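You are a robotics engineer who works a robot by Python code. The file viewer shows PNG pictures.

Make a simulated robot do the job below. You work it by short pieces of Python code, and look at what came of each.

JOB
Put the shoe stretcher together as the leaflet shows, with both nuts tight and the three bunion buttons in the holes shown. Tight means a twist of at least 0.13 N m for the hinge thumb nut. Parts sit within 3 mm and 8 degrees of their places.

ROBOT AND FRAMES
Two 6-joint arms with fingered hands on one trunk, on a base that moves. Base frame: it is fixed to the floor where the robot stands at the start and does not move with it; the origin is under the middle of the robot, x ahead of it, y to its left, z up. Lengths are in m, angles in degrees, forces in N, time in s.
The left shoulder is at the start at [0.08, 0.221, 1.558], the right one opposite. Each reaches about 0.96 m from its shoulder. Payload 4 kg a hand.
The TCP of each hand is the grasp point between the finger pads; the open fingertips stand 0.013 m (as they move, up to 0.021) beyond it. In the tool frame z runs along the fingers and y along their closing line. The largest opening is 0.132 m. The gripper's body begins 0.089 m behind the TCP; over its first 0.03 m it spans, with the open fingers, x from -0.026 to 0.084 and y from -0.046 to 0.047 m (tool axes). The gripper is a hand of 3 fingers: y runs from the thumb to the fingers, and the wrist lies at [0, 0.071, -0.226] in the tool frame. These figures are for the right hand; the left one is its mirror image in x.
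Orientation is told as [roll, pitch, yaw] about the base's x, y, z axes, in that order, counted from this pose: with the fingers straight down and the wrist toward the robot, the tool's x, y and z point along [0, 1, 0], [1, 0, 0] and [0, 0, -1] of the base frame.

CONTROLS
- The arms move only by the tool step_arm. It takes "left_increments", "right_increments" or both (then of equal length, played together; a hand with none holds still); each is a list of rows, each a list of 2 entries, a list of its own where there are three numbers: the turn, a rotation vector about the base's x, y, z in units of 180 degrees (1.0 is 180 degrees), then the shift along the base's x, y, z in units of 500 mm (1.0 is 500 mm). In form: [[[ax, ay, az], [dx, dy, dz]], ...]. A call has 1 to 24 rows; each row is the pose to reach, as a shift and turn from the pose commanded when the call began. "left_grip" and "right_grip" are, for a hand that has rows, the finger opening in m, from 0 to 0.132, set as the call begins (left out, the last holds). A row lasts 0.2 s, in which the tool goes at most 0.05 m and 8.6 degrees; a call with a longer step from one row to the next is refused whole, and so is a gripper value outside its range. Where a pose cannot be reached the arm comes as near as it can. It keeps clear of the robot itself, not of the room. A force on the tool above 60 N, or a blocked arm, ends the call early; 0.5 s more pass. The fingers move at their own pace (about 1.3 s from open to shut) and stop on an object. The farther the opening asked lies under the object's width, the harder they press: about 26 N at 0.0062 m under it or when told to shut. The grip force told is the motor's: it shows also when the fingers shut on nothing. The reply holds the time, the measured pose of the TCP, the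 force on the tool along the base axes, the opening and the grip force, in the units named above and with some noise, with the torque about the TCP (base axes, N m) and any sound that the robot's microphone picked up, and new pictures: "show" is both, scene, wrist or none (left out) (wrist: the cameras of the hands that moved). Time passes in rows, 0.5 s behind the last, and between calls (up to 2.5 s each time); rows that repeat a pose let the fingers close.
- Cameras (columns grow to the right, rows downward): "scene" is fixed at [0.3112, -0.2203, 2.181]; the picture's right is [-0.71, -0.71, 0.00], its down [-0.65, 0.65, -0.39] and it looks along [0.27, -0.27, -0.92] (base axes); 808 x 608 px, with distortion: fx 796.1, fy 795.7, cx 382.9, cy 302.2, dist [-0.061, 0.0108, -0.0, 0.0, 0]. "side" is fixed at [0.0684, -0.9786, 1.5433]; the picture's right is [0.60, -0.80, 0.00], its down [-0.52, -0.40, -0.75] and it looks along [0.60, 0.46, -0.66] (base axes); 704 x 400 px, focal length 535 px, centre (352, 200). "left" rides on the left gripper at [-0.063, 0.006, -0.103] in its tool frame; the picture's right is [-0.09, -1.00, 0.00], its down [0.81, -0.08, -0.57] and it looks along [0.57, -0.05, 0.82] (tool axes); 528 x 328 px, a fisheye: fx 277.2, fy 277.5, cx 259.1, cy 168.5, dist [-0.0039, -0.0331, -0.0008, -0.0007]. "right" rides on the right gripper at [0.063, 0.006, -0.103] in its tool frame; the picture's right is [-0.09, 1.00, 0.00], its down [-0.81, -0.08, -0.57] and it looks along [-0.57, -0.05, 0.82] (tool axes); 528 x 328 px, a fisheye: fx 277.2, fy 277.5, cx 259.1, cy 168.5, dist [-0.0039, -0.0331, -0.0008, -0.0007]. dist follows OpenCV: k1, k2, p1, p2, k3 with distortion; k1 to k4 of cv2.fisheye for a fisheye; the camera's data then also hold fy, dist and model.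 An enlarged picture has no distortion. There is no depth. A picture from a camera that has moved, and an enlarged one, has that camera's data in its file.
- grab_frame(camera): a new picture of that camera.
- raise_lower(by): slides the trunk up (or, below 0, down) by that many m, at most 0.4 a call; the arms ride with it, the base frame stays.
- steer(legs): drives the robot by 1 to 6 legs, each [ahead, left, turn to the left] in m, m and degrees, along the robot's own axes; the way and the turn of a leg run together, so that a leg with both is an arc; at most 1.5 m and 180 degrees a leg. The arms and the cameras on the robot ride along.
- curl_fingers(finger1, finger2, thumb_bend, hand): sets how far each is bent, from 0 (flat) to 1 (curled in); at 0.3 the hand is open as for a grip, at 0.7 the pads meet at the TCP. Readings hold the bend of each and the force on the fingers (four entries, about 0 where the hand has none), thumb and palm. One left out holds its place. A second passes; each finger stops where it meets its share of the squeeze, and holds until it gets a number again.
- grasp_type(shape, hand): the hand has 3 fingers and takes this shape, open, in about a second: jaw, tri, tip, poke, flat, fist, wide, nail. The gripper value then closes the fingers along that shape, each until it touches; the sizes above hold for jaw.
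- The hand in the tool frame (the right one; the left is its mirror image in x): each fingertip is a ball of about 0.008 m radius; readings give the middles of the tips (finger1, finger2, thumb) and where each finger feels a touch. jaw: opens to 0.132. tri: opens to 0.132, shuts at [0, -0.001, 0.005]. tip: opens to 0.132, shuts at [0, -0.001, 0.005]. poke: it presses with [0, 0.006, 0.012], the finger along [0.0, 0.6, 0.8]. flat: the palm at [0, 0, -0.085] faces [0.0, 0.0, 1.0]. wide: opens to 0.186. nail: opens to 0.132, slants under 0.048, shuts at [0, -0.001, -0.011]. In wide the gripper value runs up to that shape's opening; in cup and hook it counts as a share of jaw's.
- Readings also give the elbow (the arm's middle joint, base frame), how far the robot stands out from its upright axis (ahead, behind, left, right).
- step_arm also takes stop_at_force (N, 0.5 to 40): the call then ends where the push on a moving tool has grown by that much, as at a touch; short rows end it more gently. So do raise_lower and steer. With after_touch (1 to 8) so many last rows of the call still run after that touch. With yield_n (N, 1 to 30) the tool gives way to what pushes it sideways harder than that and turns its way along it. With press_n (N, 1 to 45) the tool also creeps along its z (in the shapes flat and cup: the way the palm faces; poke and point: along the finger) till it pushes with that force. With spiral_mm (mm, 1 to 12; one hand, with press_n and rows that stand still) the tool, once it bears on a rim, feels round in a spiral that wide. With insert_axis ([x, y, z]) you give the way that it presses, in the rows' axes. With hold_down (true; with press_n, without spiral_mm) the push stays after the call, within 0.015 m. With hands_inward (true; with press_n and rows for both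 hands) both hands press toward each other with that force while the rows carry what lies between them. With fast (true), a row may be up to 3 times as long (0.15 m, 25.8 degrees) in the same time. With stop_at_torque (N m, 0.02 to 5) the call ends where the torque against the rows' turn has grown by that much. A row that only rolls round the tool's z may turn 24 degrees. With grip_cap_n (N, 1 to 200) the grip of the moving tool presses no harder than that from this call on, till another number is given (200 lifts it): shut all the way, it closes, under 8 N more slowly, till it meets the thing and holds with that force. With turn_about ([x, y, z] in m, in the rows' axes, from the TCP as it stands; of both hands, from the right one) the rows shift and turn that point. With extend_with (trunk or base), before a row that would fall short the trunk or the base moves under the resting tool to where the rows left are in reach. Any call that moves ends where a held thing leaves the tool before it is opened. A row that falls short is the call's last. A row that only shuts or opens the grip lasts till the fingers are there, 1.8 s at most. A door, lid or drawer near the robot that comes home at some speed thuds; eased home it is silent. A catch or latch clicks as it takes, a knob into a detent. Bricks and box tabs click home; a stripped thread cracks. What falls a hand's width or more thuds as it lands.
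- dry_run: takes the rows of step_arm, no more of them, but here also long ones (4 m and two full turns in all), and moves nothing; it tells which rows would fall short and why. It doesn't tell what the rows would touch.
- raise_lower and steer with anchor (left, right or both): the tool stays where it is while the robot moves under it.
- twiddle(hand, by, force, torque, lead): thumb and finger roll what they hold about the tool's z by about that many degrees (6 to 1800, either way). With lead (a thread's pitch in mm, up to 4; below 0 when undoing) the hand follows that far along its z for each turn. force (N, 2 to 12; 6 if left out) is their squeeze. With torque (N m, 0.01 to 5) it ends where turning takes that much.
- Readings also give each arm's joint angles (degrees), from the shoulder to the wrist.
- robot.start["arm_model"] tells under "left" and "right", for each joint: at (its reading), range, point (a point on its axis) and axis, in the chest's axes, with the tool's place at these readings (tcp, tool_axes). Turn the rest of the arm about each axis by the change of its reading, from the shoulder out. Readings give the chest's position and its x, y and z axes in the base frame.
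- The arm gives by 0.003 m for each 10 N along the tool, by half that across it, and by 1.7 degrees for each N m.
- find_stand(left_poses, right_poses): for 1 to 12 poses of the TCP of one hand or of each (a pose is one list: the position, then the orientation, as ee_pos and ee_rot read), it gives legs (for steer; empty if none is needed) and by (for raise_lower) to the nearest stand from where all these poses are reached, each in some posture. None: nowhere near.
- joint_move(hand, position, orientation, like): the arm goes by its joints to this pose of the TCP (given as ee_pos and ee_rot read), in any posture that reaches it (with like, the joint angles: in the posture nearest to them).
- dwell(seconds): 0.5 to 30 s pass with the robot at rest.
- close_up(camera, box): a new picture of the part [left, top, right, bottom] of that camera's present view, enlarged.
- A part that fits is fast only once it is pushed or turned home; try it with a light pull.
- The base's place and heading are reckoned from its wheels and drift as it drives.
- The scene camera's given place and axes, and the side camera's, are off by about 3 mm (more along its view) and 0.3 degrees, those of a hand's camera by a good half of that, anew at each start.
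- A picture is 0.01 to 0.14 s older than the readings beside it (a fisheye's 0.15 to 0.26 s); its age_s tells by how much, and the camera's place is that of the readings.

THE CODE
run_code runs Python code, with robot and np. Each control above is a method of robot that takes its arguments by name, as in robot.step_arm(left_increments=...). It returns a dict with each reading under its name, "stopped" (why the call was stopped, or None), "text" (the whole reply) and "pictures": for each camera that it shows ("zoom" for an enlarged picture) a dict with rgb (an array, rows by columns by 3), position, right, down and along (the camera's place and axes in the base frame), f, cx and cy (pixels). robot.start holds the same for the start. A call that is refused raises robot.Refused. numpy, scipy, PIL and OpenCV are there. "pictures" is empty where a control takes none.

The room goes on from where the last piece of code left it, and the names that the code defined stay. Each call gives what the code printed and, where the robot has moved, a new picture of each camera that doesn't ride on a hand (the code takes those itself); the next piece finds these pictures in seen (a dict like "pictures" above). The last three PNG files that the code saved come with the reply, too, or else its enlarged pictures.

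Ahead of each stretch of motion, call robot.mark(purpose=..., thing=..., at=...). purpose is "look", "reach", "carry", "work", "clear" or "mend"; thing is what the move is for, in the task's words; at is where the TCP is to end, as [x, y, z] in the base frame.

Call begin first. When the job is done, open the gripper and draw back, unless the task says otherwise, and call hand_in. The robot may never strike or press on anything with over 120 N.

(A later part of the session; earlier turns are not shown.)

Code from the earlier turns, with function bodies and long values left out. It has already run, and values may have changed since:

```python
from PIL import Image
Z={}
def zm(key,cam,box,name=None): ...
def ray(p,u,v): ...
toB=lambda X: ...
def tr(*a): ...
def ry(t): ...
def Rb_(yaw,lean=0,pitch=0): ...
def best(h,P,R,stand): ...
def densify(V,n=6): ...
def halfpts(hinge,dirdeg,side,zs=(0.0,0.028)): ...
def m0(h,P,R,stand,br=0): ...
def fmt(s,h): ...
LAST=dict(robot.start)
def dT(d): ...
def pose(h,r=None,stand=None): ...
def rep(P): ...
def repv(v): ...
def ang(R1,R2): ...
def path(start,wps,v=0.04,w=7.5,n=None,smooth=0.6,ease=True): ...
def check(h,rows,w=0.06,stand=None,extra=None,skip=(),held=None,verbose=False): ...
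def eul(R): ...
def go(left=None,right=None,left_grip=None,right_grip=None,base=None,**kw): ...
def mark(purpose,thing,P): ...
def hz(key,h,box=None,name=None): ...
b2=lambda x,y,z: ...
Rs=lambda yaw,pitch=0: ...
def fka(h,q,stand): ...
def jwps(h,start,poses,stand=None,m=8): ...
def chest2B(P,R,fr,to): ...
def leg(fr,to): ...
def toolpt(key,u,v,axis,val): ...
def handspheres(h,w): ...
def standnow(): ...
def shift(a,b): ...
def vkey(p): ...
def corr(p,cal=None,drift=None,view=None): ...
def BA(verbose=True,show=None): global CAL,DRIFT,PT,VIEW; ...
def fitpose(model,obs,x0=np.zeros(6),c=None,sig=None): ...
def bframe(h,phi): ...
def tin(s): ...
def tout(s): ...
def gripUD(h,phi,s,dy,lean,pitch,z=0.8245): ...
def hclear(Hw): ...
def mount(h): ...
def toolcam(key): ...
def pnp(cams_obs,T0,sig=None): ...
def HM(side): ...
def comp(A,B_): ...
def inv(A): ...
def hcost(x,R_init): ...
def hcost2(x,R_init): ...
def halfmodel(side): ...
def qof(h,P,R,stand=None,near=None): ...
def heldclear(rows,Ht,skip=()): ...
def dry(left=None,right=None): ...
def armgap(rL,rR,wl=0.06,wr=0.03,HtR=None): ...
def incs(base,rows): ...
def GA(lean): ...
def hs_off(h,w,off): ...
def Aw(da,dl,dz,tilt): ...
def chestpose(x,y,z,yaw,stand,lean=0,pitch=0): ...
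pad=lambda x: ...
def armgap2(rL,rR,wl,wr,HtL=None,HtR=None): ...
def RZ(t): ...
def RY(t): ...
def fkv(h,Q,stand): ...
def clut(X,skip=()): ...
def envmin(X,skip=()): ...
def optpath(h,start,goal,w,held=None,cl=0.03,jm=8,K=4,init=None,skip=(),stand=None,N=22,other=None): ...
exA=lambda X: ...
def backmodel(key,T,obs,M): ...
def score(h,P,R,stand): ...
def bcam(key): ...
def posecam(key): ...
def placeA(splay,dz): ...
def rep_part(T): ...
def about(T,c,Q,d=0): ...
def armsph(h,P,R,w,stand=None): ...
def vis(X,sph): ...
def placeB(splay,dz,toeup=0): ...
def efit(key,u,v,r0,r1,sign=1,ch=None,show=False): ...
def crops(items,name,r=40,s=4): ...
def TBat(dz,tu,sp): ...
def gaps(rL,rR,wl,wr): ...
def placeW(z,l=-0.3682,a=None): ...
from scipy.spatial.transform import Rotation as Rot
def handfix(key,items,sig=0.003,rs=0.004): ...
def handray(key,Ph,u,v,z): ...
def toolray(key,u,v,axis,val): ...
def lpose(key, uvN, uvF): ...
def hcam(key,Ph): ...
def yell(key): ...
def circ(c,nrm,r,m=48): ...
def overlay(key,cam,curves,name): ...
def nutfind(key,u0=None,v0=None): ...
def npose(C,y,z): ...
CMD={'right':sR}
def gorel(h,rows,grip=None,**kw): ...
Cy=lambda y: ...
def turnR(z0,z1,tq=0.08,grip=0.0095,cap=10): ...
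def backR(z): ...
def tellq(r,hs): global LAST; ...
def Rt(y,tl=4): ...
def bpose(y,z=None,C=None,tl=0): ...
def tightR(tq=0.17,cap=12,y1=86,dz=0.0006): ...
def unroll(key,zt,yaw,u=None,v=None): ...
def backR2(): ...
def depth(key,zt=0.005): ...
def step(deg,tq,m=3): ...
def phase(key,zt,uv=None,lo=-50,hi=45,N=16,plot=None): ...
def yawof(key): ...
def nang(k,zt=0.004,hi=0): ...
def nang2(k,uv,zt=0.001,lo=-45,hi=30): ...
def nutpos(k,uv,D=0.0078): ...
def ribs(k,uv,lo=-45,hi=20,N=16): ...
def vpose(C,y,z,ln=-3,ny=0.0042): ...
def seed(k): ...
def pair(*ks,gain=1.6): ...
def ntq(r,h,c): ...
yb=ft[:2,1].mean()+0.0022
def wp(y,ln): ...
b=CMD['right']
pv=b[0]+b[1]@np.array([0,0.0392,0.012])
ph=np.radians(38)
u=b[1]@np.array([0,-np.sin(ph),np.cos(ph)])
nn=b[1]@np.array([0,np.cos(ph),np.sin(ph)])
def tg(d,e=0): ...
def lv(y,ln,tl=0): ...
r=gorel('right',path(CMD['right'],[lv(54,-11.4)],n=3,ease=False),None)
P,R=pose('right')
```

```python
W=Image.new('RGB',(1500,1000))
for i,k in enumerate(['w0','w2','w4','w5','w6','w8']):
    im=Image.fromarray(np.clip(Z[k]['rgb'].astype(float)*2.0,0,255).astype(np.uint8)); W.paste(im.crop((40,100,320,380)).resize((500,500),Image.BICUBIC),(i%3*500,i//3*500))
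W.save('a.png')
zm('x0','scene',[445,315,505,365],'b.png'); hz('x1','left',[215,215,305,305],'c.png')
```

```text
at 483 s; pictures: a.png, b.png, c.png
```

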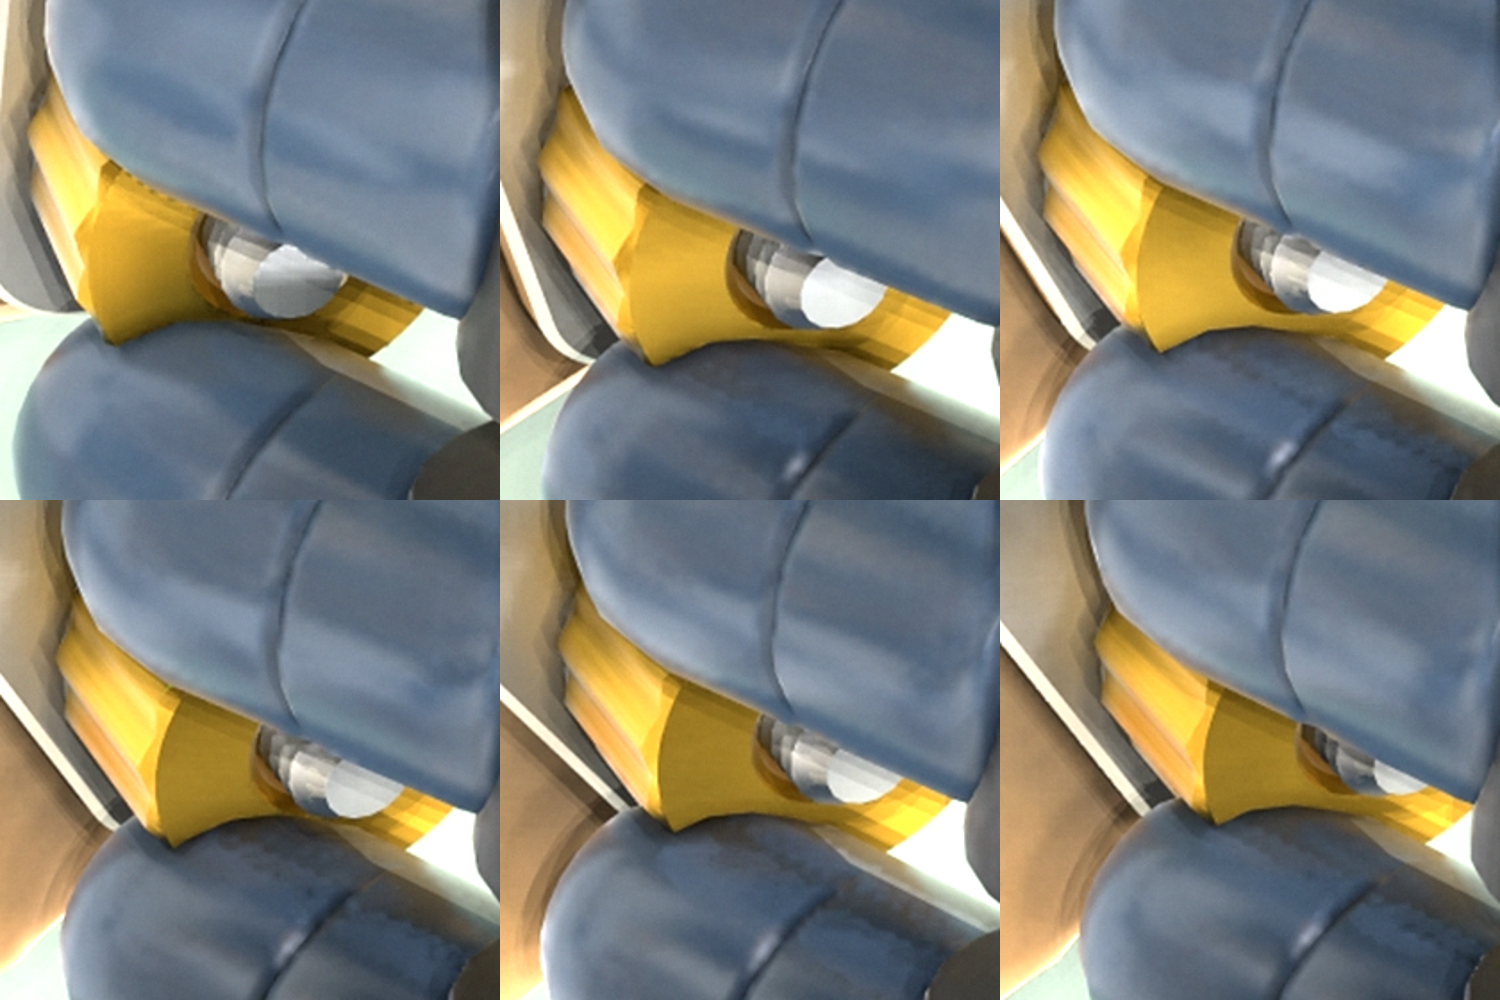

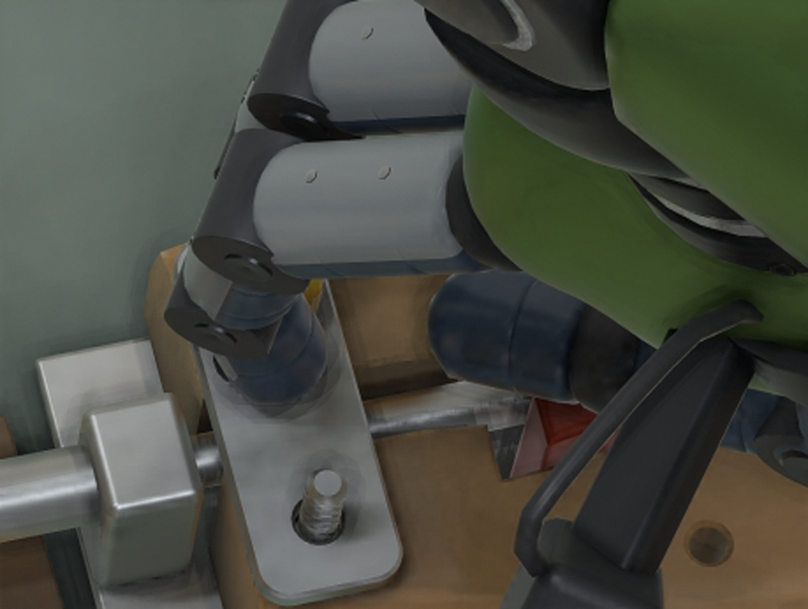

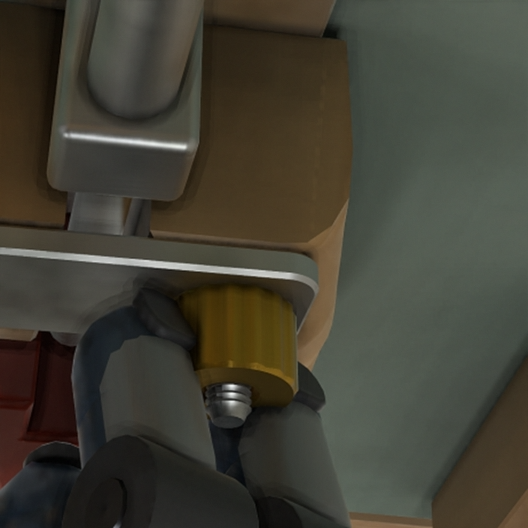

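```python
def st(r):
    P,R=pose('right'); print('   tips',(np.array(r['right_fingertips'])[:2]*1000).round(1).tolist(),'touch',[None if t is None else (np.array(t)*1000).round(1).tolist() for t in r.get('right_touch',[])],'tq %.2f'%ntq(r,'right',[0,yb,0.011]),'tilt %.1f'%np.degrees(np.arcsin(R[2,0])),'LF',toB(r['left_force']).round(1),r['left_finger forces'])
P,R=pose('right'); yb=0.042; pv=P+R@np.array([0,yb,0.011]); pc=CMD['right'][0]+CMD['right'][1]@np.array([0,yb,0.011]); print(pv,pc)
pv=np.array([pv[0]+0.0005,pv[1]+0.0005,pc[2]+0.0035])
def lv(y,ln,tl=0,dz=0):
    Rr=Rb_(y); Rr=Rot.from_rotvec(Rr[:,0]*np.radians(ln)).as_matrix()@Rot.from_rotvec(Rr[:,1]*np.radians(tl)).as_matrix()@Rr; return pv+[0,0,dz]-Rr@np.array([0,yb,0.011]),Rr
r=gorel('right',[lv(54,-11.4)]*2,None); st(r)
r=gorel('right',[lv(58,-10),lv(62,-8.5),lv(66,-7)],None); st(r)
hz('y0','right',[310,115,390,180],'a.png'); hz('y1','left',[215,215,305,305],'c.png')
```

```text
[ 0.8213 -0.2916  0.8487] [ 0.8238 -0.2883  0.8478]
right t=483.2 [ 0.7949 -0.3275  0.8513] yaw 53.6 lean -8.0 pitch -7.5 F [ 2.1 -5.7 -0.1] M [-0.7  -0.39 -0.38] w 0.018 g 664.7 ff [663.9, 665.9, 0.0, 0.0, 0.0, 0.1] q [-12.5, -4.2, 0.0, 91.0, -11.7, -113.6, -21.8]
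  > right joints allow a turn about the tool's z of: [10.0, -150.0]
   tips [[11.9, 38.9, 7.1], [-11.2, 39.5, 7.3]] touch [[9.1, 43.2, 10.0], [-8.2, 43.4, 11.7], None] tq -0.16 tilt -1.3 LF [-1.9  6.1  1.8] [12.1, 0.2, 0.0, 0.0, 10.7, 0.1]
right t=484.4 [ 0.8017 -0.3324  0.856 ] yaw 65.2 lean -5.8 pitch -3.5 F [ 1.9 -9.6 -1.1] M [-0.25 -0.44 -0.36] w 0.0195 g 652.6 ff [648.1, 656.8, 0.1, 0.0, 0.0, 0.0] q [-13.0, -2.0, 0.0, 88.8, -18.9, -114.5, -34.7]
  > right joints allow a turn about the tool's z of: [0.0, -130.0]
   tips [[12.7, 39.5, 8.1], [-10.6, 41.0, 7.5]] touch [[9.3, 44.3, 10.2], [-7.6, 45.4, 11.4], None] tq -0.11 tilt -0.8 LF [-1.2  8.3  3.1] [10.3, 0.3, 0.0, 0.0, 8.6, 0.0]
at 484 s; pictures: scene, side, a.png, c.png
```

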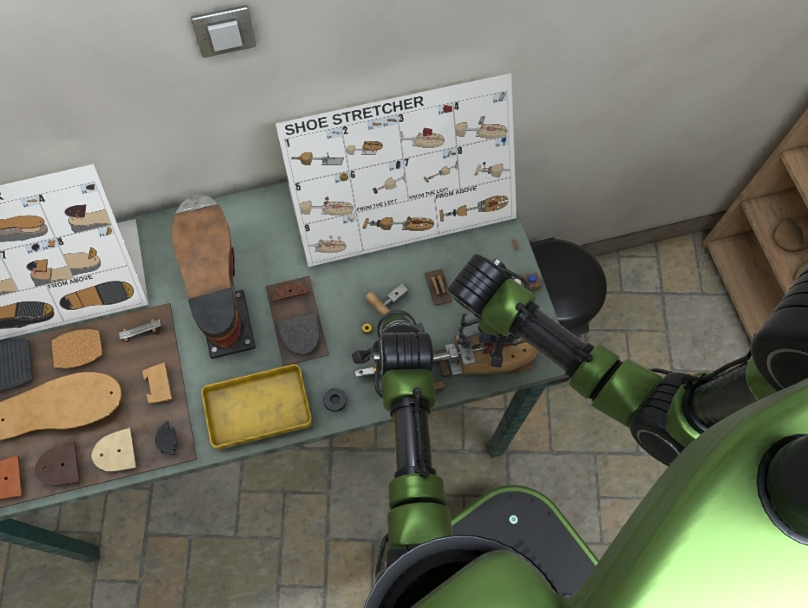

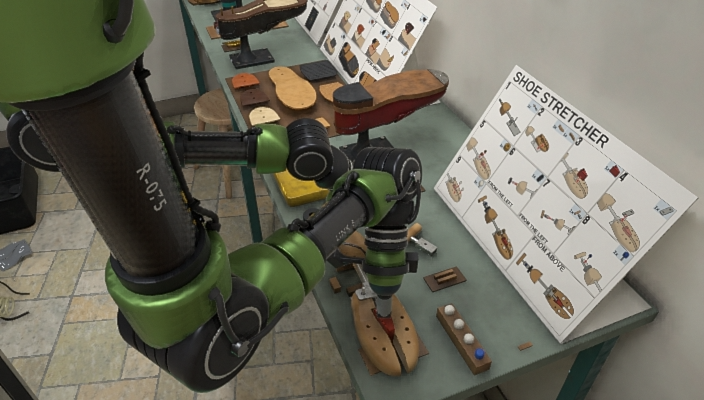

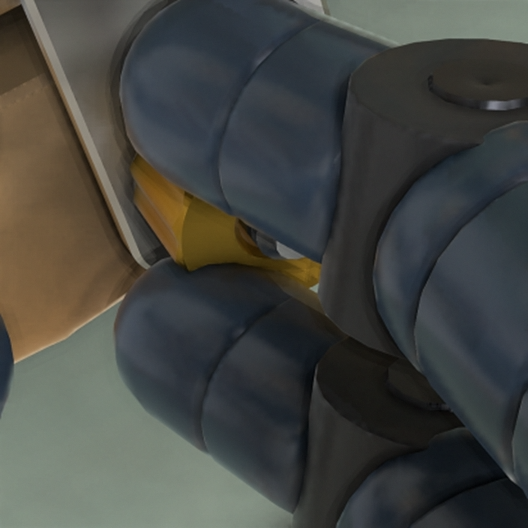

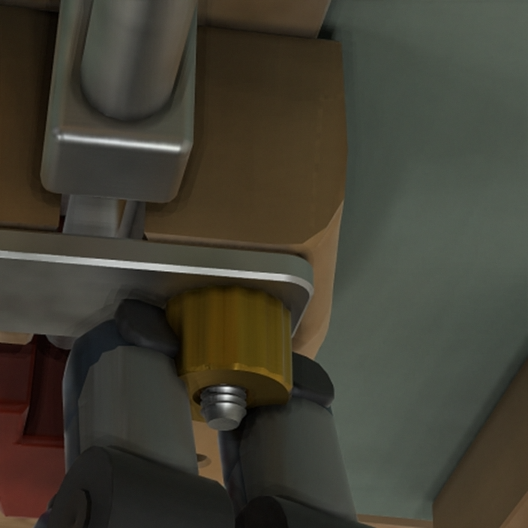

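```python
yb=0.0445; P,R=pose('right'); pm=P+R@np.array([0,yb,0.011]); pc=CMD['right'][0]+CMD['right'][1]@np.array([0,yb,0.011]); print(pm,pc); pv=np.array([pm[0],pm[1]+0.001,pc[2]])
print(gaps([pose('left')],[lv(80,2)],0.06,0.06),np.round(qof('right',*lv(80,2),standnow())))
r=gorel('right',[lv(70,-4.5),lv(75,-1.5),lv(81,1.5)],None); st(r)
r=gorel('right',[lv(81,1.5)]*4,0.06); st(r); print(r['right_fingertips'],r['right_shape'],r['right_bend'])
hz('y2','right',None,'a.png'); hz('y3','left',[215,215,305,305],'c.png')
```

```text
[ 0.8209 -0.2912  0.8502] [ 0.8228 -0.2888  0.8516]
[0.027] [ -16.    3.   83.  -30. -116.  -49.]
right t=485.6 [ 0.8124 -0.3365  0.8631] yaw 80.1 lean 0.5 pitch -0.8 F [  1.8 -15.1   5.1] M [ 0.81 -0.65 -0.37] w 0.0224 g 644.2 ff [638.8, 649.4, 0.1, 0.1, 0.1, 0.0] q [-16.0, 1.1, 0.0, 85.4, -30.0, -114.5, -48.9]
  > right joints allow a turn about the tool's z of: [0.0, -120.0]
   tips [[12.5, 43.1, 8.9], [-11.7, 43.9, 9.3]] touch [[9.7, 47.1, 10.6], [-8.1, 48.5, 12.0], None] tq -0.17 tilt -0.9 LF [-1.2 10.9  1. ] [12.3, 0.1, 0.0, 0.1, 10.7, 0.0]
right t=487.6 [ 0.8108 -0.3447  0.8618] yaw 79.9 lean 2.6 pitch -0.5 F [  1.5 -30.9   4.2] M [-0.23 -0.55 -0.35] w 0.0781 g 0.0 ff [579.7, 596.6, 0.0, 0.0, 0.0, 0.0] q [-16.2, 1.4, 0.0, 84.3, -31.4, -115.4, -48.6]
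  > right joints allow a turn about the tool's z of: [0.0, -120.0]
   tips [[11.2, 55.4, 5.1], [-12.6, 56.1, 6.1]] touch [[8.9, 60.6, 7.7], [-7.6, 60.3, 8.4], None] tq -0.04 tilt -0.9 LF [-0.4 16.6  2.3] [14.5, 0.0, 0.0, 0.0, 12.0, 0.1]
[[0.0112, 0.0554, 0.0051], [-0.0126, 0.0561, 0.0061], [0.0, -0.039, 0.004]] tip [0.41, 0.41, 0.52]
at 489 s; pictures: scene, side, a.png, c.png
```

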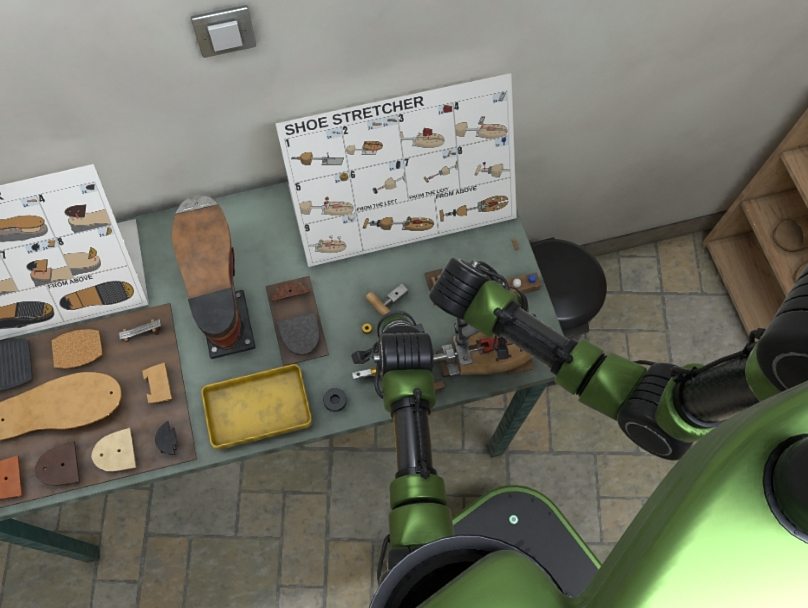

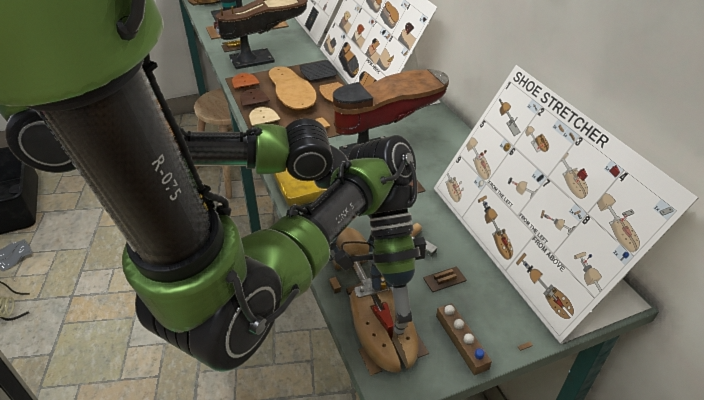

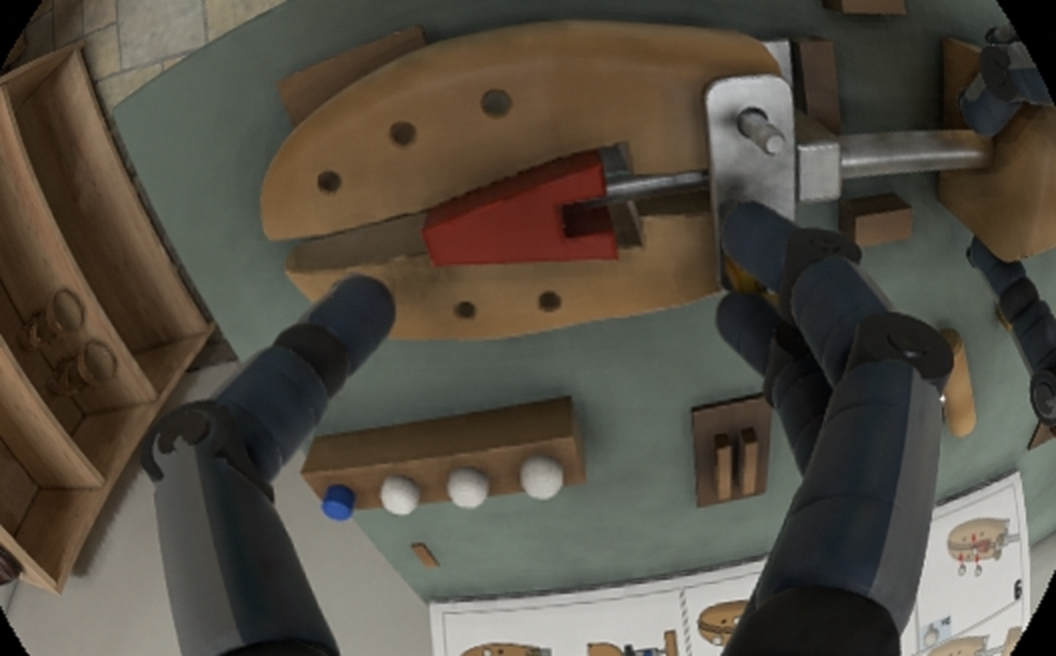

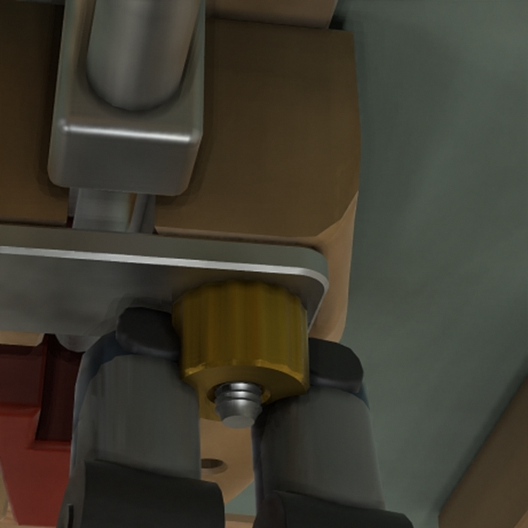

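```python
for k,(u,v) in {'t12':(284,297),'t13':(311,283),'t15':(368,302),'t16':(398,294),'w0':(208,256),'w2':(232,263),'w4':(234,256),'w5':(243,256),'w6':(245,252),'w8':(264,246),'y0':(296,243)}.items():
    r=Z[k]['r']; P,R=pose('right',r,2); T=np.array([t for t in r['right_touch'][:2] if t is not None]); up=R.T@np.array([0,0,1.]); o,d=ray(toolcam(k),u,v)
    out=[]
    # stud tip lies on the mid-plane x=0 of the two fingers
    tip=o+d*(0-o[0])/d[0]; Tm=T.mean(0); rel=Tm-tip; dn=-rel@up; hy=np.array([0,1.,0]); hy-=up*(hy@up); hy/=np.linalg.norm(hy)
    ft=np.array(r['right_fingertips'])[:2].mean(0)
    print(k,'N',r['right_finger forces'][:2],'tip',(tip*1000).round(1),'touch ahead(+y) of axis %.1f, below stud tip %.1f'%(rel@hy*1000,dn*1000),'| ball %.1f %.1f'%((ft-tip)@hy*1000,-(ft-tip)@up*1000),'half width %.1f'%((T[0,0]-T[1,0])*500))
hz('y4','left',[228,250,288,300],'c.png'); zm('y5','side',[352,262,402,302],'b.png'); zm('y6','scene',[435,325,495,375],'a.png')
```

```text
t12 N [1.6, 0.9] tip [ 0.   8.6 -0.7] touch ahead(+y) of axis 2.8, below stud tip 7.2 | ball 4.3 6.6 half width 8.7
t13 N [131.4, 107.3] tip [ 0.  10.3  0.7] touch ahead(+y) of axis 0.7, below stud tip 8.8 | ball -2.7 4.4 half width 7.8
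t15 N [111.4, 84.3] tip [ 0.  12.  -0.4] touch ahead(+y) of axis 0.1, below stud tip 9.2 | ball -3.2 4.2 half width 8.2
t16 N [69.6, 59.7] tip [ 0.  14.6  0.5] touch ahead(+y) of axis 0.4, below stud tip 9.5 | ball -2.3 4.7 half width 7.8
w0 N [74.8, 68.6] tip [ 0.  39.2  1.6] touch ahead(+y) of axis -0.3, below stud tip 10.5 | ball -3.5 4.2 half width 8.3
w2 N [85.8, 89.7] tip [ 0.  40.7  0.3] touch ahead(+y) of axis 0.3, below stud tip 10.7 | ball -3.3 4.5 half width 8.8
w4 N [118.7, 124.6] tip [ 0.  41.1  1.3] touch ahead(+y) of axis 0.3, below stud tip 10.8 | ball -4.2 4.9 half width 8.2
w5 N [140.3, 148.8] tip [ 0.  41.7  1.2] touch ahead(+y) of axis 0.5, below stud tip 9.7 | ball -3.4 6.0 half width 8.5
w6 N [429.0, 452.2] tip [ 0.  42.   1.8] touch ahead(+y) of axis -0.1, below stud tip 10.0 | ball -4.3 5.8 half width 8.8
w8 N [678.5, 678.1] tip [ 0.  43.7  2.5] touch ahead(+y) of axis 0.3, below stud tip 8.6 | ball -4.1 5.5 half width 9.1
y0 N [648.1, 656.8] tip [ 0.  46.2  2.5] touch ahead(+y) of axis -0.3, below stud tip 8.4 | ball -5.2 5.9 half width 8.4
at 491 s; pictures: c.png, b.png, a.png
```

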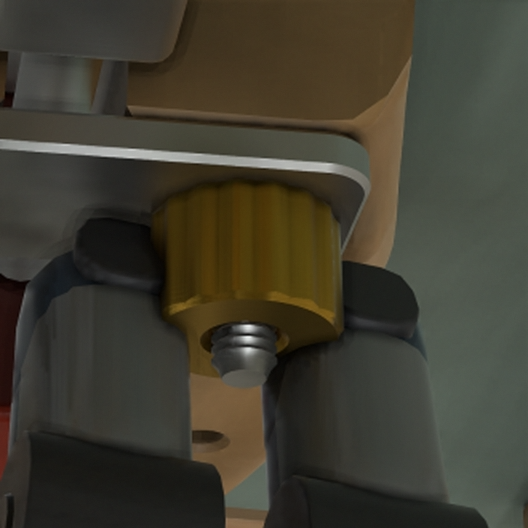

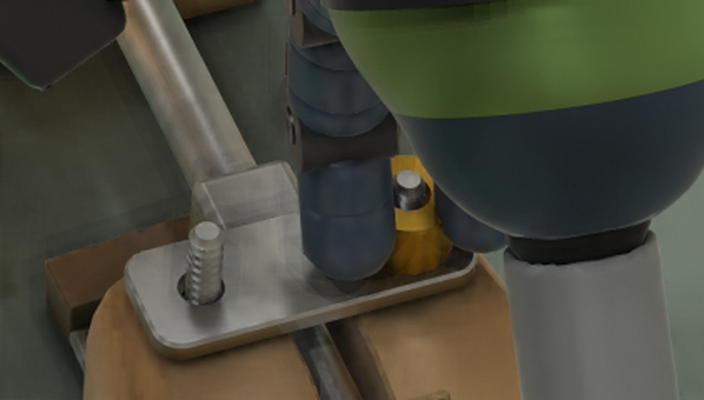

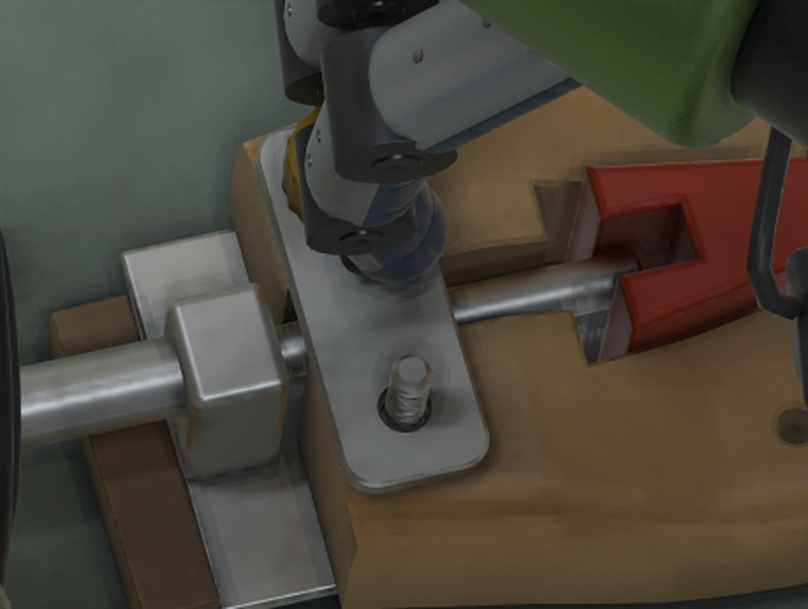

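```python
r=gorel('right',[CMD['right']]*3,0.055); st(r); print(r['right_fingertips'],r['right_shape'],r['right_bend'])
hz('y7','right',None,'a.png'); hz('y8','left',[228,250,288,300],'c.png')
```

```text
right t=496.6 [ 0.8137 -0.3324  0.8642] yaw 80.6 lean -1.0 pitch -0.9 F [ 2.  -2.1  3.8] M [ 1.57 -0.58 -0.27] w 0.063 g 0.0 ff [605.2, 616.8, 0.1, 0.0, 0.4, 0.0] q [-15.7, 0.9, 0.0, 86.1, -29.0, -113.8, -49.2]
  > right joints allow a turn about the tool's z of: [0.0, -120.0]
   tips [[12.6, 41.2, 5.8], [-11.7, 41.4, 5.6]] touch [[9.5, 45.1, 9.3], [-8.4, 45.7, 10.6], [4.3, -34.7, 10.8]] tq -0.17 tilt -0.7 LF [-2.2  7.4  4.7] [14.5, 0.0, 0.0, 0.0, 11.4, 0.1]
[[0.0126, 0.0412, 0.0058], [-0.0117, 0.0414, 0.0056], [0.0004, -0.037, 0.0037]] tip [0.49, 0.49, 0.53]
at 497 s; pictures: scene, side, a.png, c.png
```

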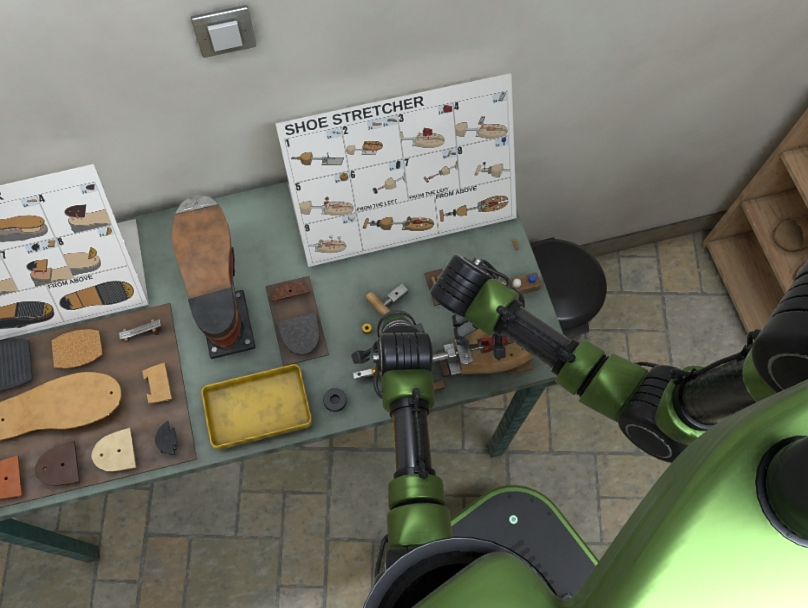

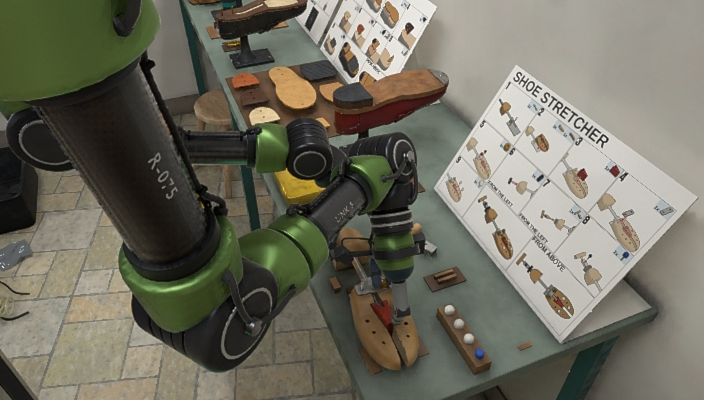

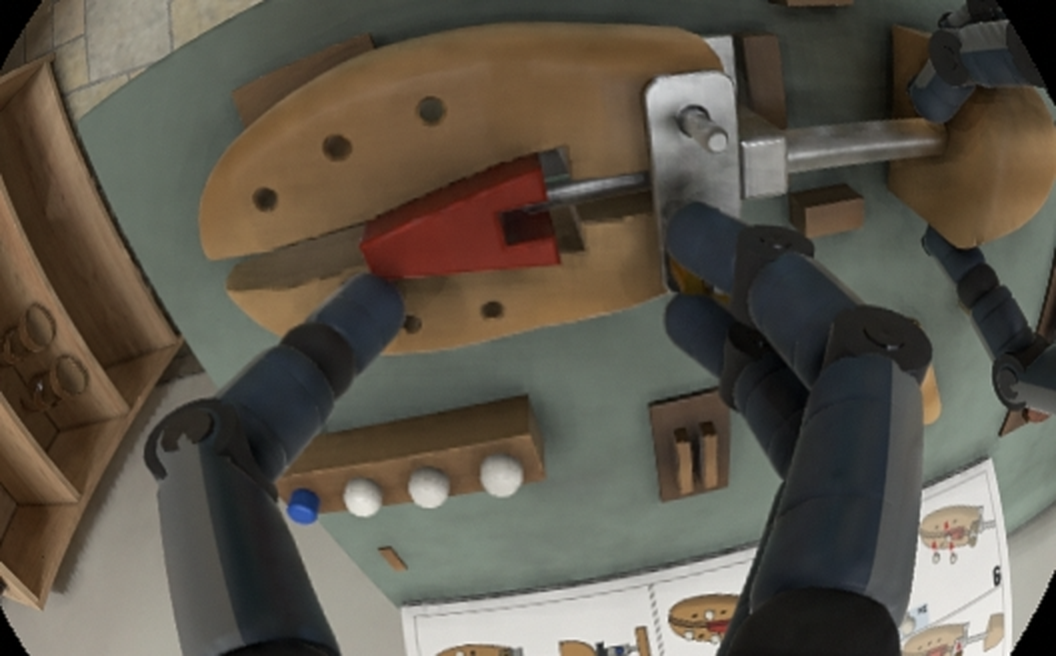

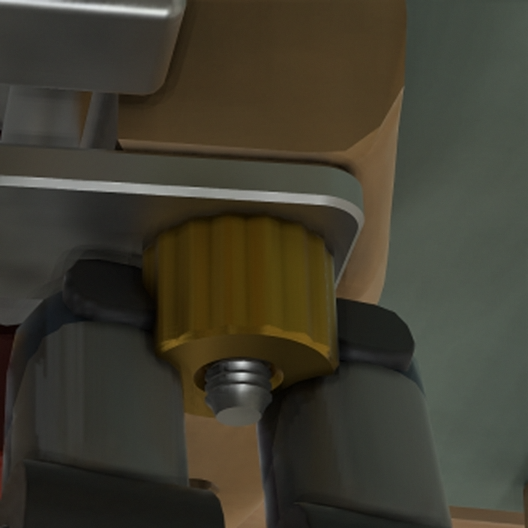

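```python
zm('z0','scene',[425,325,505,390],'a.png'); zm('z1','side',[340,270,430,380],'b.png'); hz('z2','left',[170,190,320,320],'c.png')
```

```text
at 497 s; pictures: a.png, b.png, c.png
```

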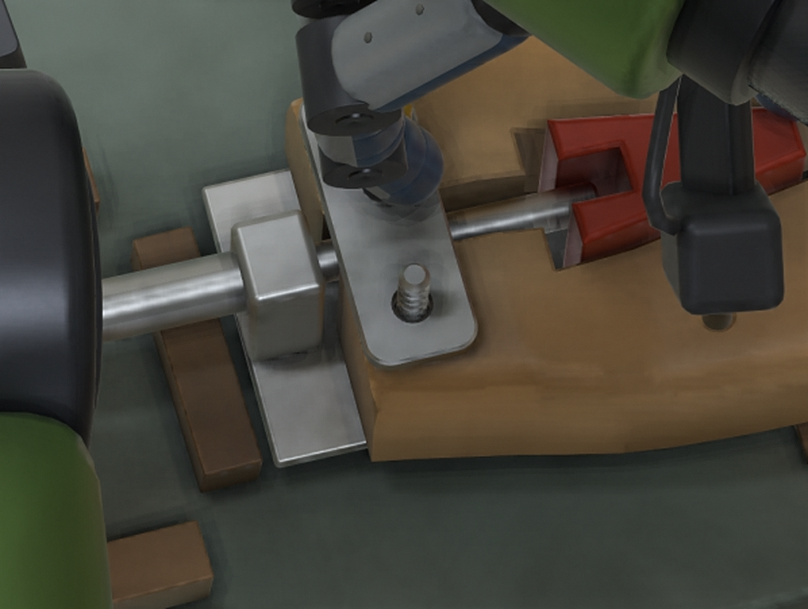

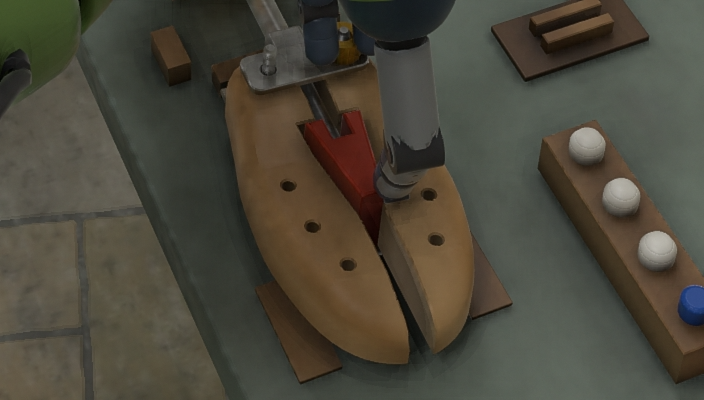

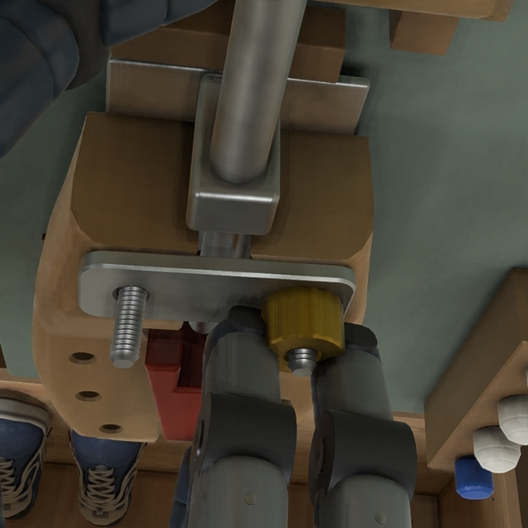

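```python
print('SN tip',tr('z0',414,274,'z1',269,47),tr('z0',414,274,'z2',122,362))
print('SF tip',tr('z1',346,26,'z2',302,370))
print('plate near',tr('z0',276,466,'z2',108,61),'far',tr('z0',203,188,'z2',369,81))
print('B1',tr('z1',288,185,'z2',81,357),'B3',tr('z1',348,265,'z2',111,429))
print('SN tip (side+left)',tr('z1',269,47,'z2',122,362))
P,R=pose('right'); print(R.round(3))
```

```text
SN tip (array([ 0.7865, -0.2851,  0.8645]), [0.29, 0.29]) (array([ 0.788 , -0.2857,  0.8626]), [0.63, 0.63])
SF tip (array([ 0.8245, -0.2847,  0.8615]), [0.09, 0.09])
plate near (array([ 0.7741, -0.259 ,  0.809 ]), [1.0, 1.0]) far (array([ 0.8338, -0.2619,  0.8037]), [0.53, 0.53])
B1 (array([ 0.7721, -0.3423,  0.8415]), [0.85, 0.85]) B3 (array([ 0.7791, -0.3902,  0.8434]), [1.15, 1.15])
SN tip (side+left) (array([ 0.7877, -0.2841,  0.8632]), [1.06, 1.06])
[[-0.986  0.163  0.015]
 [ 0.164  0.986  0.017]
 [-0.012  0.019 -1.   ]]
at 497 s; pictures: none, as the robot has not moved
```

```python
def st2(r):
    st(r); print('   left M',toB(r['left_moment']).round(2),pose('left')[0],eul(pose('left')[1]),(np.array(r['left_fingertips'])*1000).round().tolist())
bl=CMD['left']; print(bl[0],pose('left')[0]); mark('mend','frame',bl[0]+[-0.002,0,-0.006])
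r=gorel('left',[bl]*2,0.040); 
T=about(bl,np.array([0.84,-0.19,0.8005]),ry(-4),d=np.array([0.001,0.002,-0.005]))
r=gorel('left',path(bl,[T],n=4,ease=False),None,stop_at_force=35); tellq(r,['right']); st2(r)
zm('z3','side',[340,240,450,380],'b.png'); hz('z4','left',None,'c.png')
```

```text
[ 0.8108 -0.1913  0.8345] [ 0.8109 -0.1878  0.8351]
left t=498.1 [ 0.8111 -0.1885  0.8363] yaw -176.9 lean 8.6 pitch 1.1 F [-2.2  3.3  4. ] M [ 0.04  0.29 -0.09] w 0.0474 g 26.0 ff [21.4, 2.9, 0.0, 0.0, 22.4, 0.0] q [-32.0, 3.8, 0.0, 77.7, -3.7, -42.2, -160.7]
  > left joints allow a turn about the tool's z of: [0.0, -40.0]
left t=499.3 [ 0.8109 -0.1891  0.8341] yaw -177.0 lean 8.9 pitch -2.5 F [-3.1 -0.9 15.4] M [ 0.04  0.68 -0.02] w 0.0474 g 25.6 ff [22.7, 7.8, 0.0, 0.0, 23.6, 0.1] q [-32.2, 2.0, 0.0, 78.6, -4.7, -38.0, -159.9]
  > left joints allow a turn about the tool's z of: [0.0, -50.0]
r t=499.3 [ 0.8141 -0.33    0.8644] yaw 81.0 lean -1.9 pitch -1.7 F [1.6 4.3 3.1] Mz -0.14 w 0.0568 g 0.1 ff [629.0, 625.4, 0.0, 0.0, 0.0, 0.0] 
   tips [[12.2, 35.6, 7.3], [-11.9, 36.5, 7.5]] touch [[9.0, 40.9, 9.7], [-8.2, 40.0, 11.1], None] tq -0.10 tilt -1.4 LF [-3.1 -0.9 15.4] [22.7, 7.8, 0.0, 0.0, 23.6, 0.1]
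   left M [ 0.04  0.68 -0.02] [ 0.8109 -0.1891  0.8341] yaw -177.0 lean 8.9 pitch -2.5 [[-12.0, 40.0, 4.0], [13.0, 16.0, 2.0], [-0.0, -32.0, 4.0]]
at 499 s; pictures: scene, side, b.png, c.png
```

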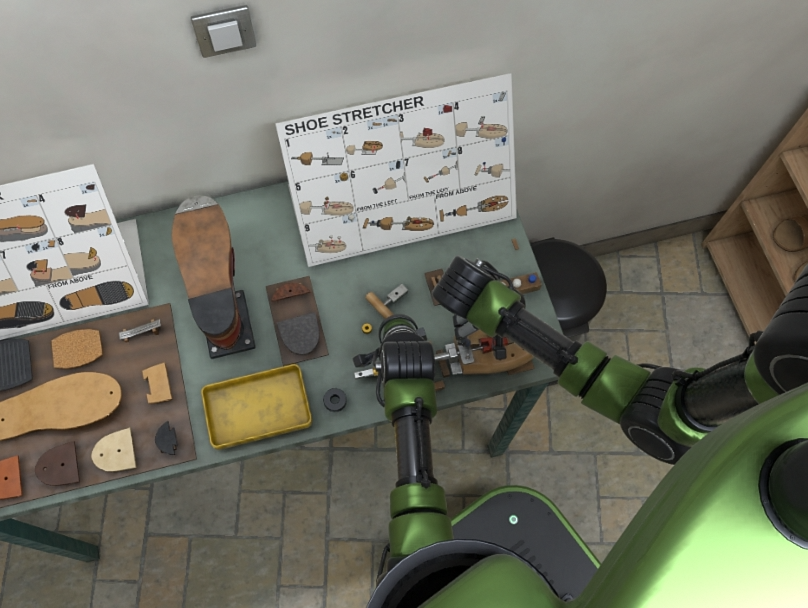

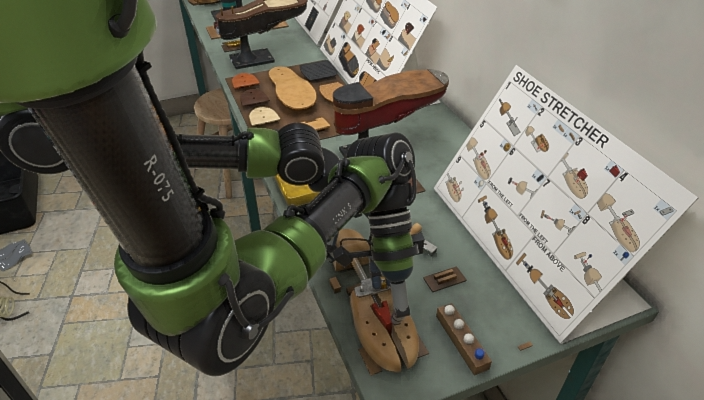

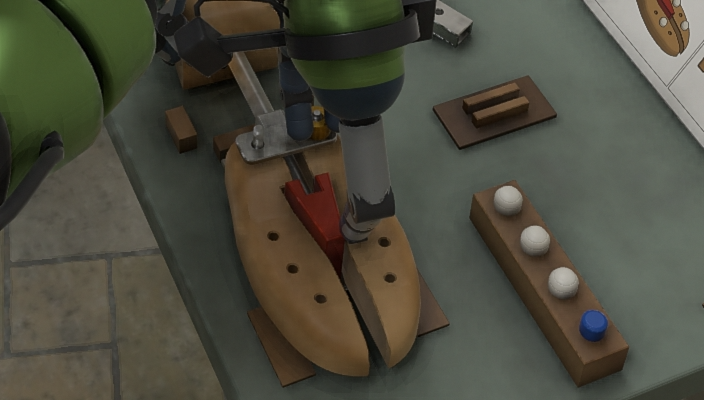

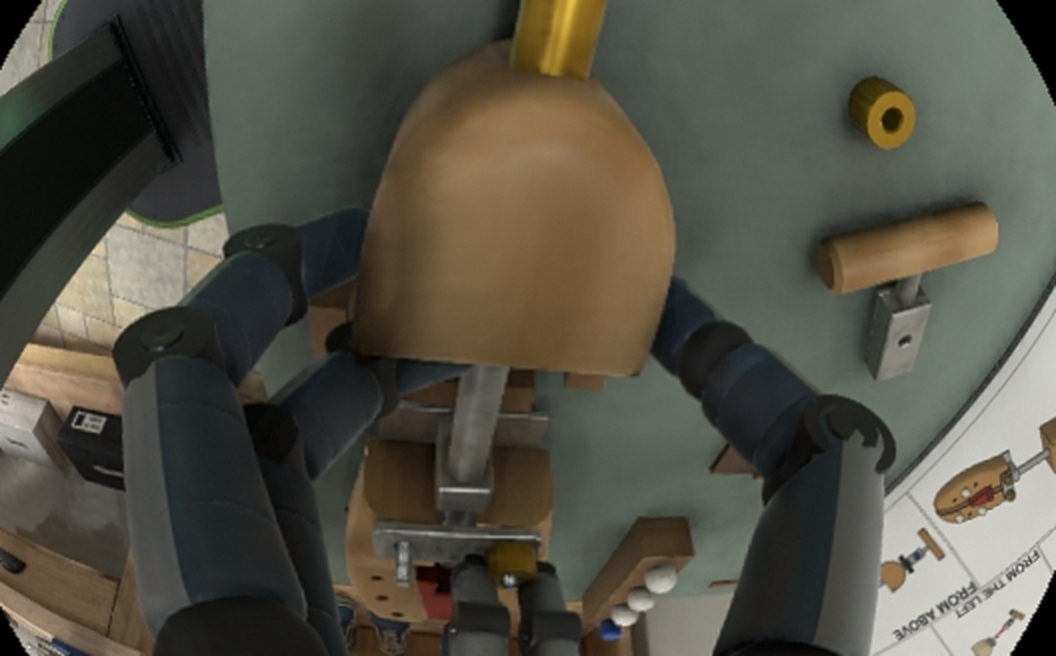

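```python
def st3(r):
    P,R=pose('right'); T=np.array([t for t in r['right_touch'][:2] if t is not None]).mean(0) if r.get('right_touch') and any(t is not None for t in r['right_touch'][:2]) else np.array([0,0.04,0.01])
    F=toB(r['right_force']); M=toB(r['right_moment'])-np.cross(R@T,F); print('   contact moment (tool x,y,z)',(R.T@M).round(2),'F tool',(R.T@F).round(1),'N',r['right_finger forces'][:2]); st2(r)
st3(LAST)
bl=CMD['left']; TL=about(bl,np.array([0.84,-0.19,0.8005]),ry(-4),d=np.array([0.002,0.0,-0.003]))
b=CMD['right']; pv=b[0]+b[1]@np.array([0,0.0405,0.0105]); TR=about(b,pv,Rot.from_rotvec(b[1][:,1]*np.radians(2.0)).as_matrix()); print(eul(b[1]),eul(TR[1]),np.round(qof('right',*TR,standnow())))
r=go(left=path(bl,[TL],n=4,ease=False),right=path(b,[TR],n=4,ease=False),base={'left':bl,'right':b}); CMD['left'],CMD['right']=TL,TR; st3(r)
zm('z5','side',[340,240,450,380],'b.png'); hz('z6','left',[170,190,320,320],'c.png')
```

```text
contact moment (tool x,y,z) [-1.82 -0.75  0.12] F tool [-1.   4.6 -2.9] N [629.0, 625.4]
   tips [[12.2, 35.6, 7.3], [-11.9, 36.5, 7.5]] touch [[9.0, 40.9, 9.7], [-8.2, 40.0, 11.1], None] tq -0.10 tilt -1.4 LF [-3.1 -0.9 15.4] [22.7, 7.8, 0.0, 0.0, 23.6, 0.1]
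   left M [ 0.04  0.68 -0.02] [ 0.8109 -0.1891  0.8341] yaw -177.0 lean 8.9 pitch -2.5 [[-12.0, 40.0, 4.0], [13.0, 16.0, 2.0], [-0.0, -32.0, 4.0]]
yaw 81.0 lean 1.5 pitch 0.2 yaw 81.0 lean 1.2 pitch 2.2 [ -15.    4.   82.  -30. -115.  -52.]
left t=500.6 [ 0.8118 -0.1886  0.8321] yaw -177.2 lean 8.9 pitch -6.3 F [-4.2 -1.1 23.7] M [0.06 1.01 0.02] w 0.0485 g 25.9 ff [22.5, 16.9, 0.0, 0.0, 25.6, 0.0] q [-32.7, 0.3, 0.0, 79.0, -6.8, -32.9, -158.2]
right t=500.6 [ 0.8153 -0.3304  0.8623] yaw 81.1 lean -2.3 pitch -1.2 F [ 1.3  4.8 -1.2] M [ 1.66 -1.41 -0.18] w 0.0568 g 0.1 ff [643.3, 631.9, 0.1, 0.0, 0.0, 0.0] q [-15.3, 0.6, 0.0, 86.2, -28.3, -112.4, -49.5]
  > left joints allow a turn about the tool's z of: [0.0, -70.0]
  > right joints allow a turn about the tool's z of: [0.0, -120.0]
   contact moment (tool x,y,z) [-1.86 -1.14  0.13] F tool [-0.5  4.9  1.4] N [643.3, 631.9]
   tips [[12.2, 35.6, 7.3], [-11.9, 36.5, 7.5]] touch [[9.1, 40.6, 9.9], [-8.0, 41.1, 10.7], None] tq -0.16 tilt -0.8 LF [-4.2 -1.1 23.7] [22.5, 16.9, 0.0, 0.0, 25.6, 0.0]
   left M [0.06 1.01 0.02] [ 0.8118 -0.1886  0.8321] yaw -177.2 lean 8.9 pitch -6.3 [[-12.0, 41.0, 4.0], [12.0, 18.0, -0.0], [1.0, -31.0, 4.0]]
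at 501 s; pictures: scene, side, b.png, c.png
```

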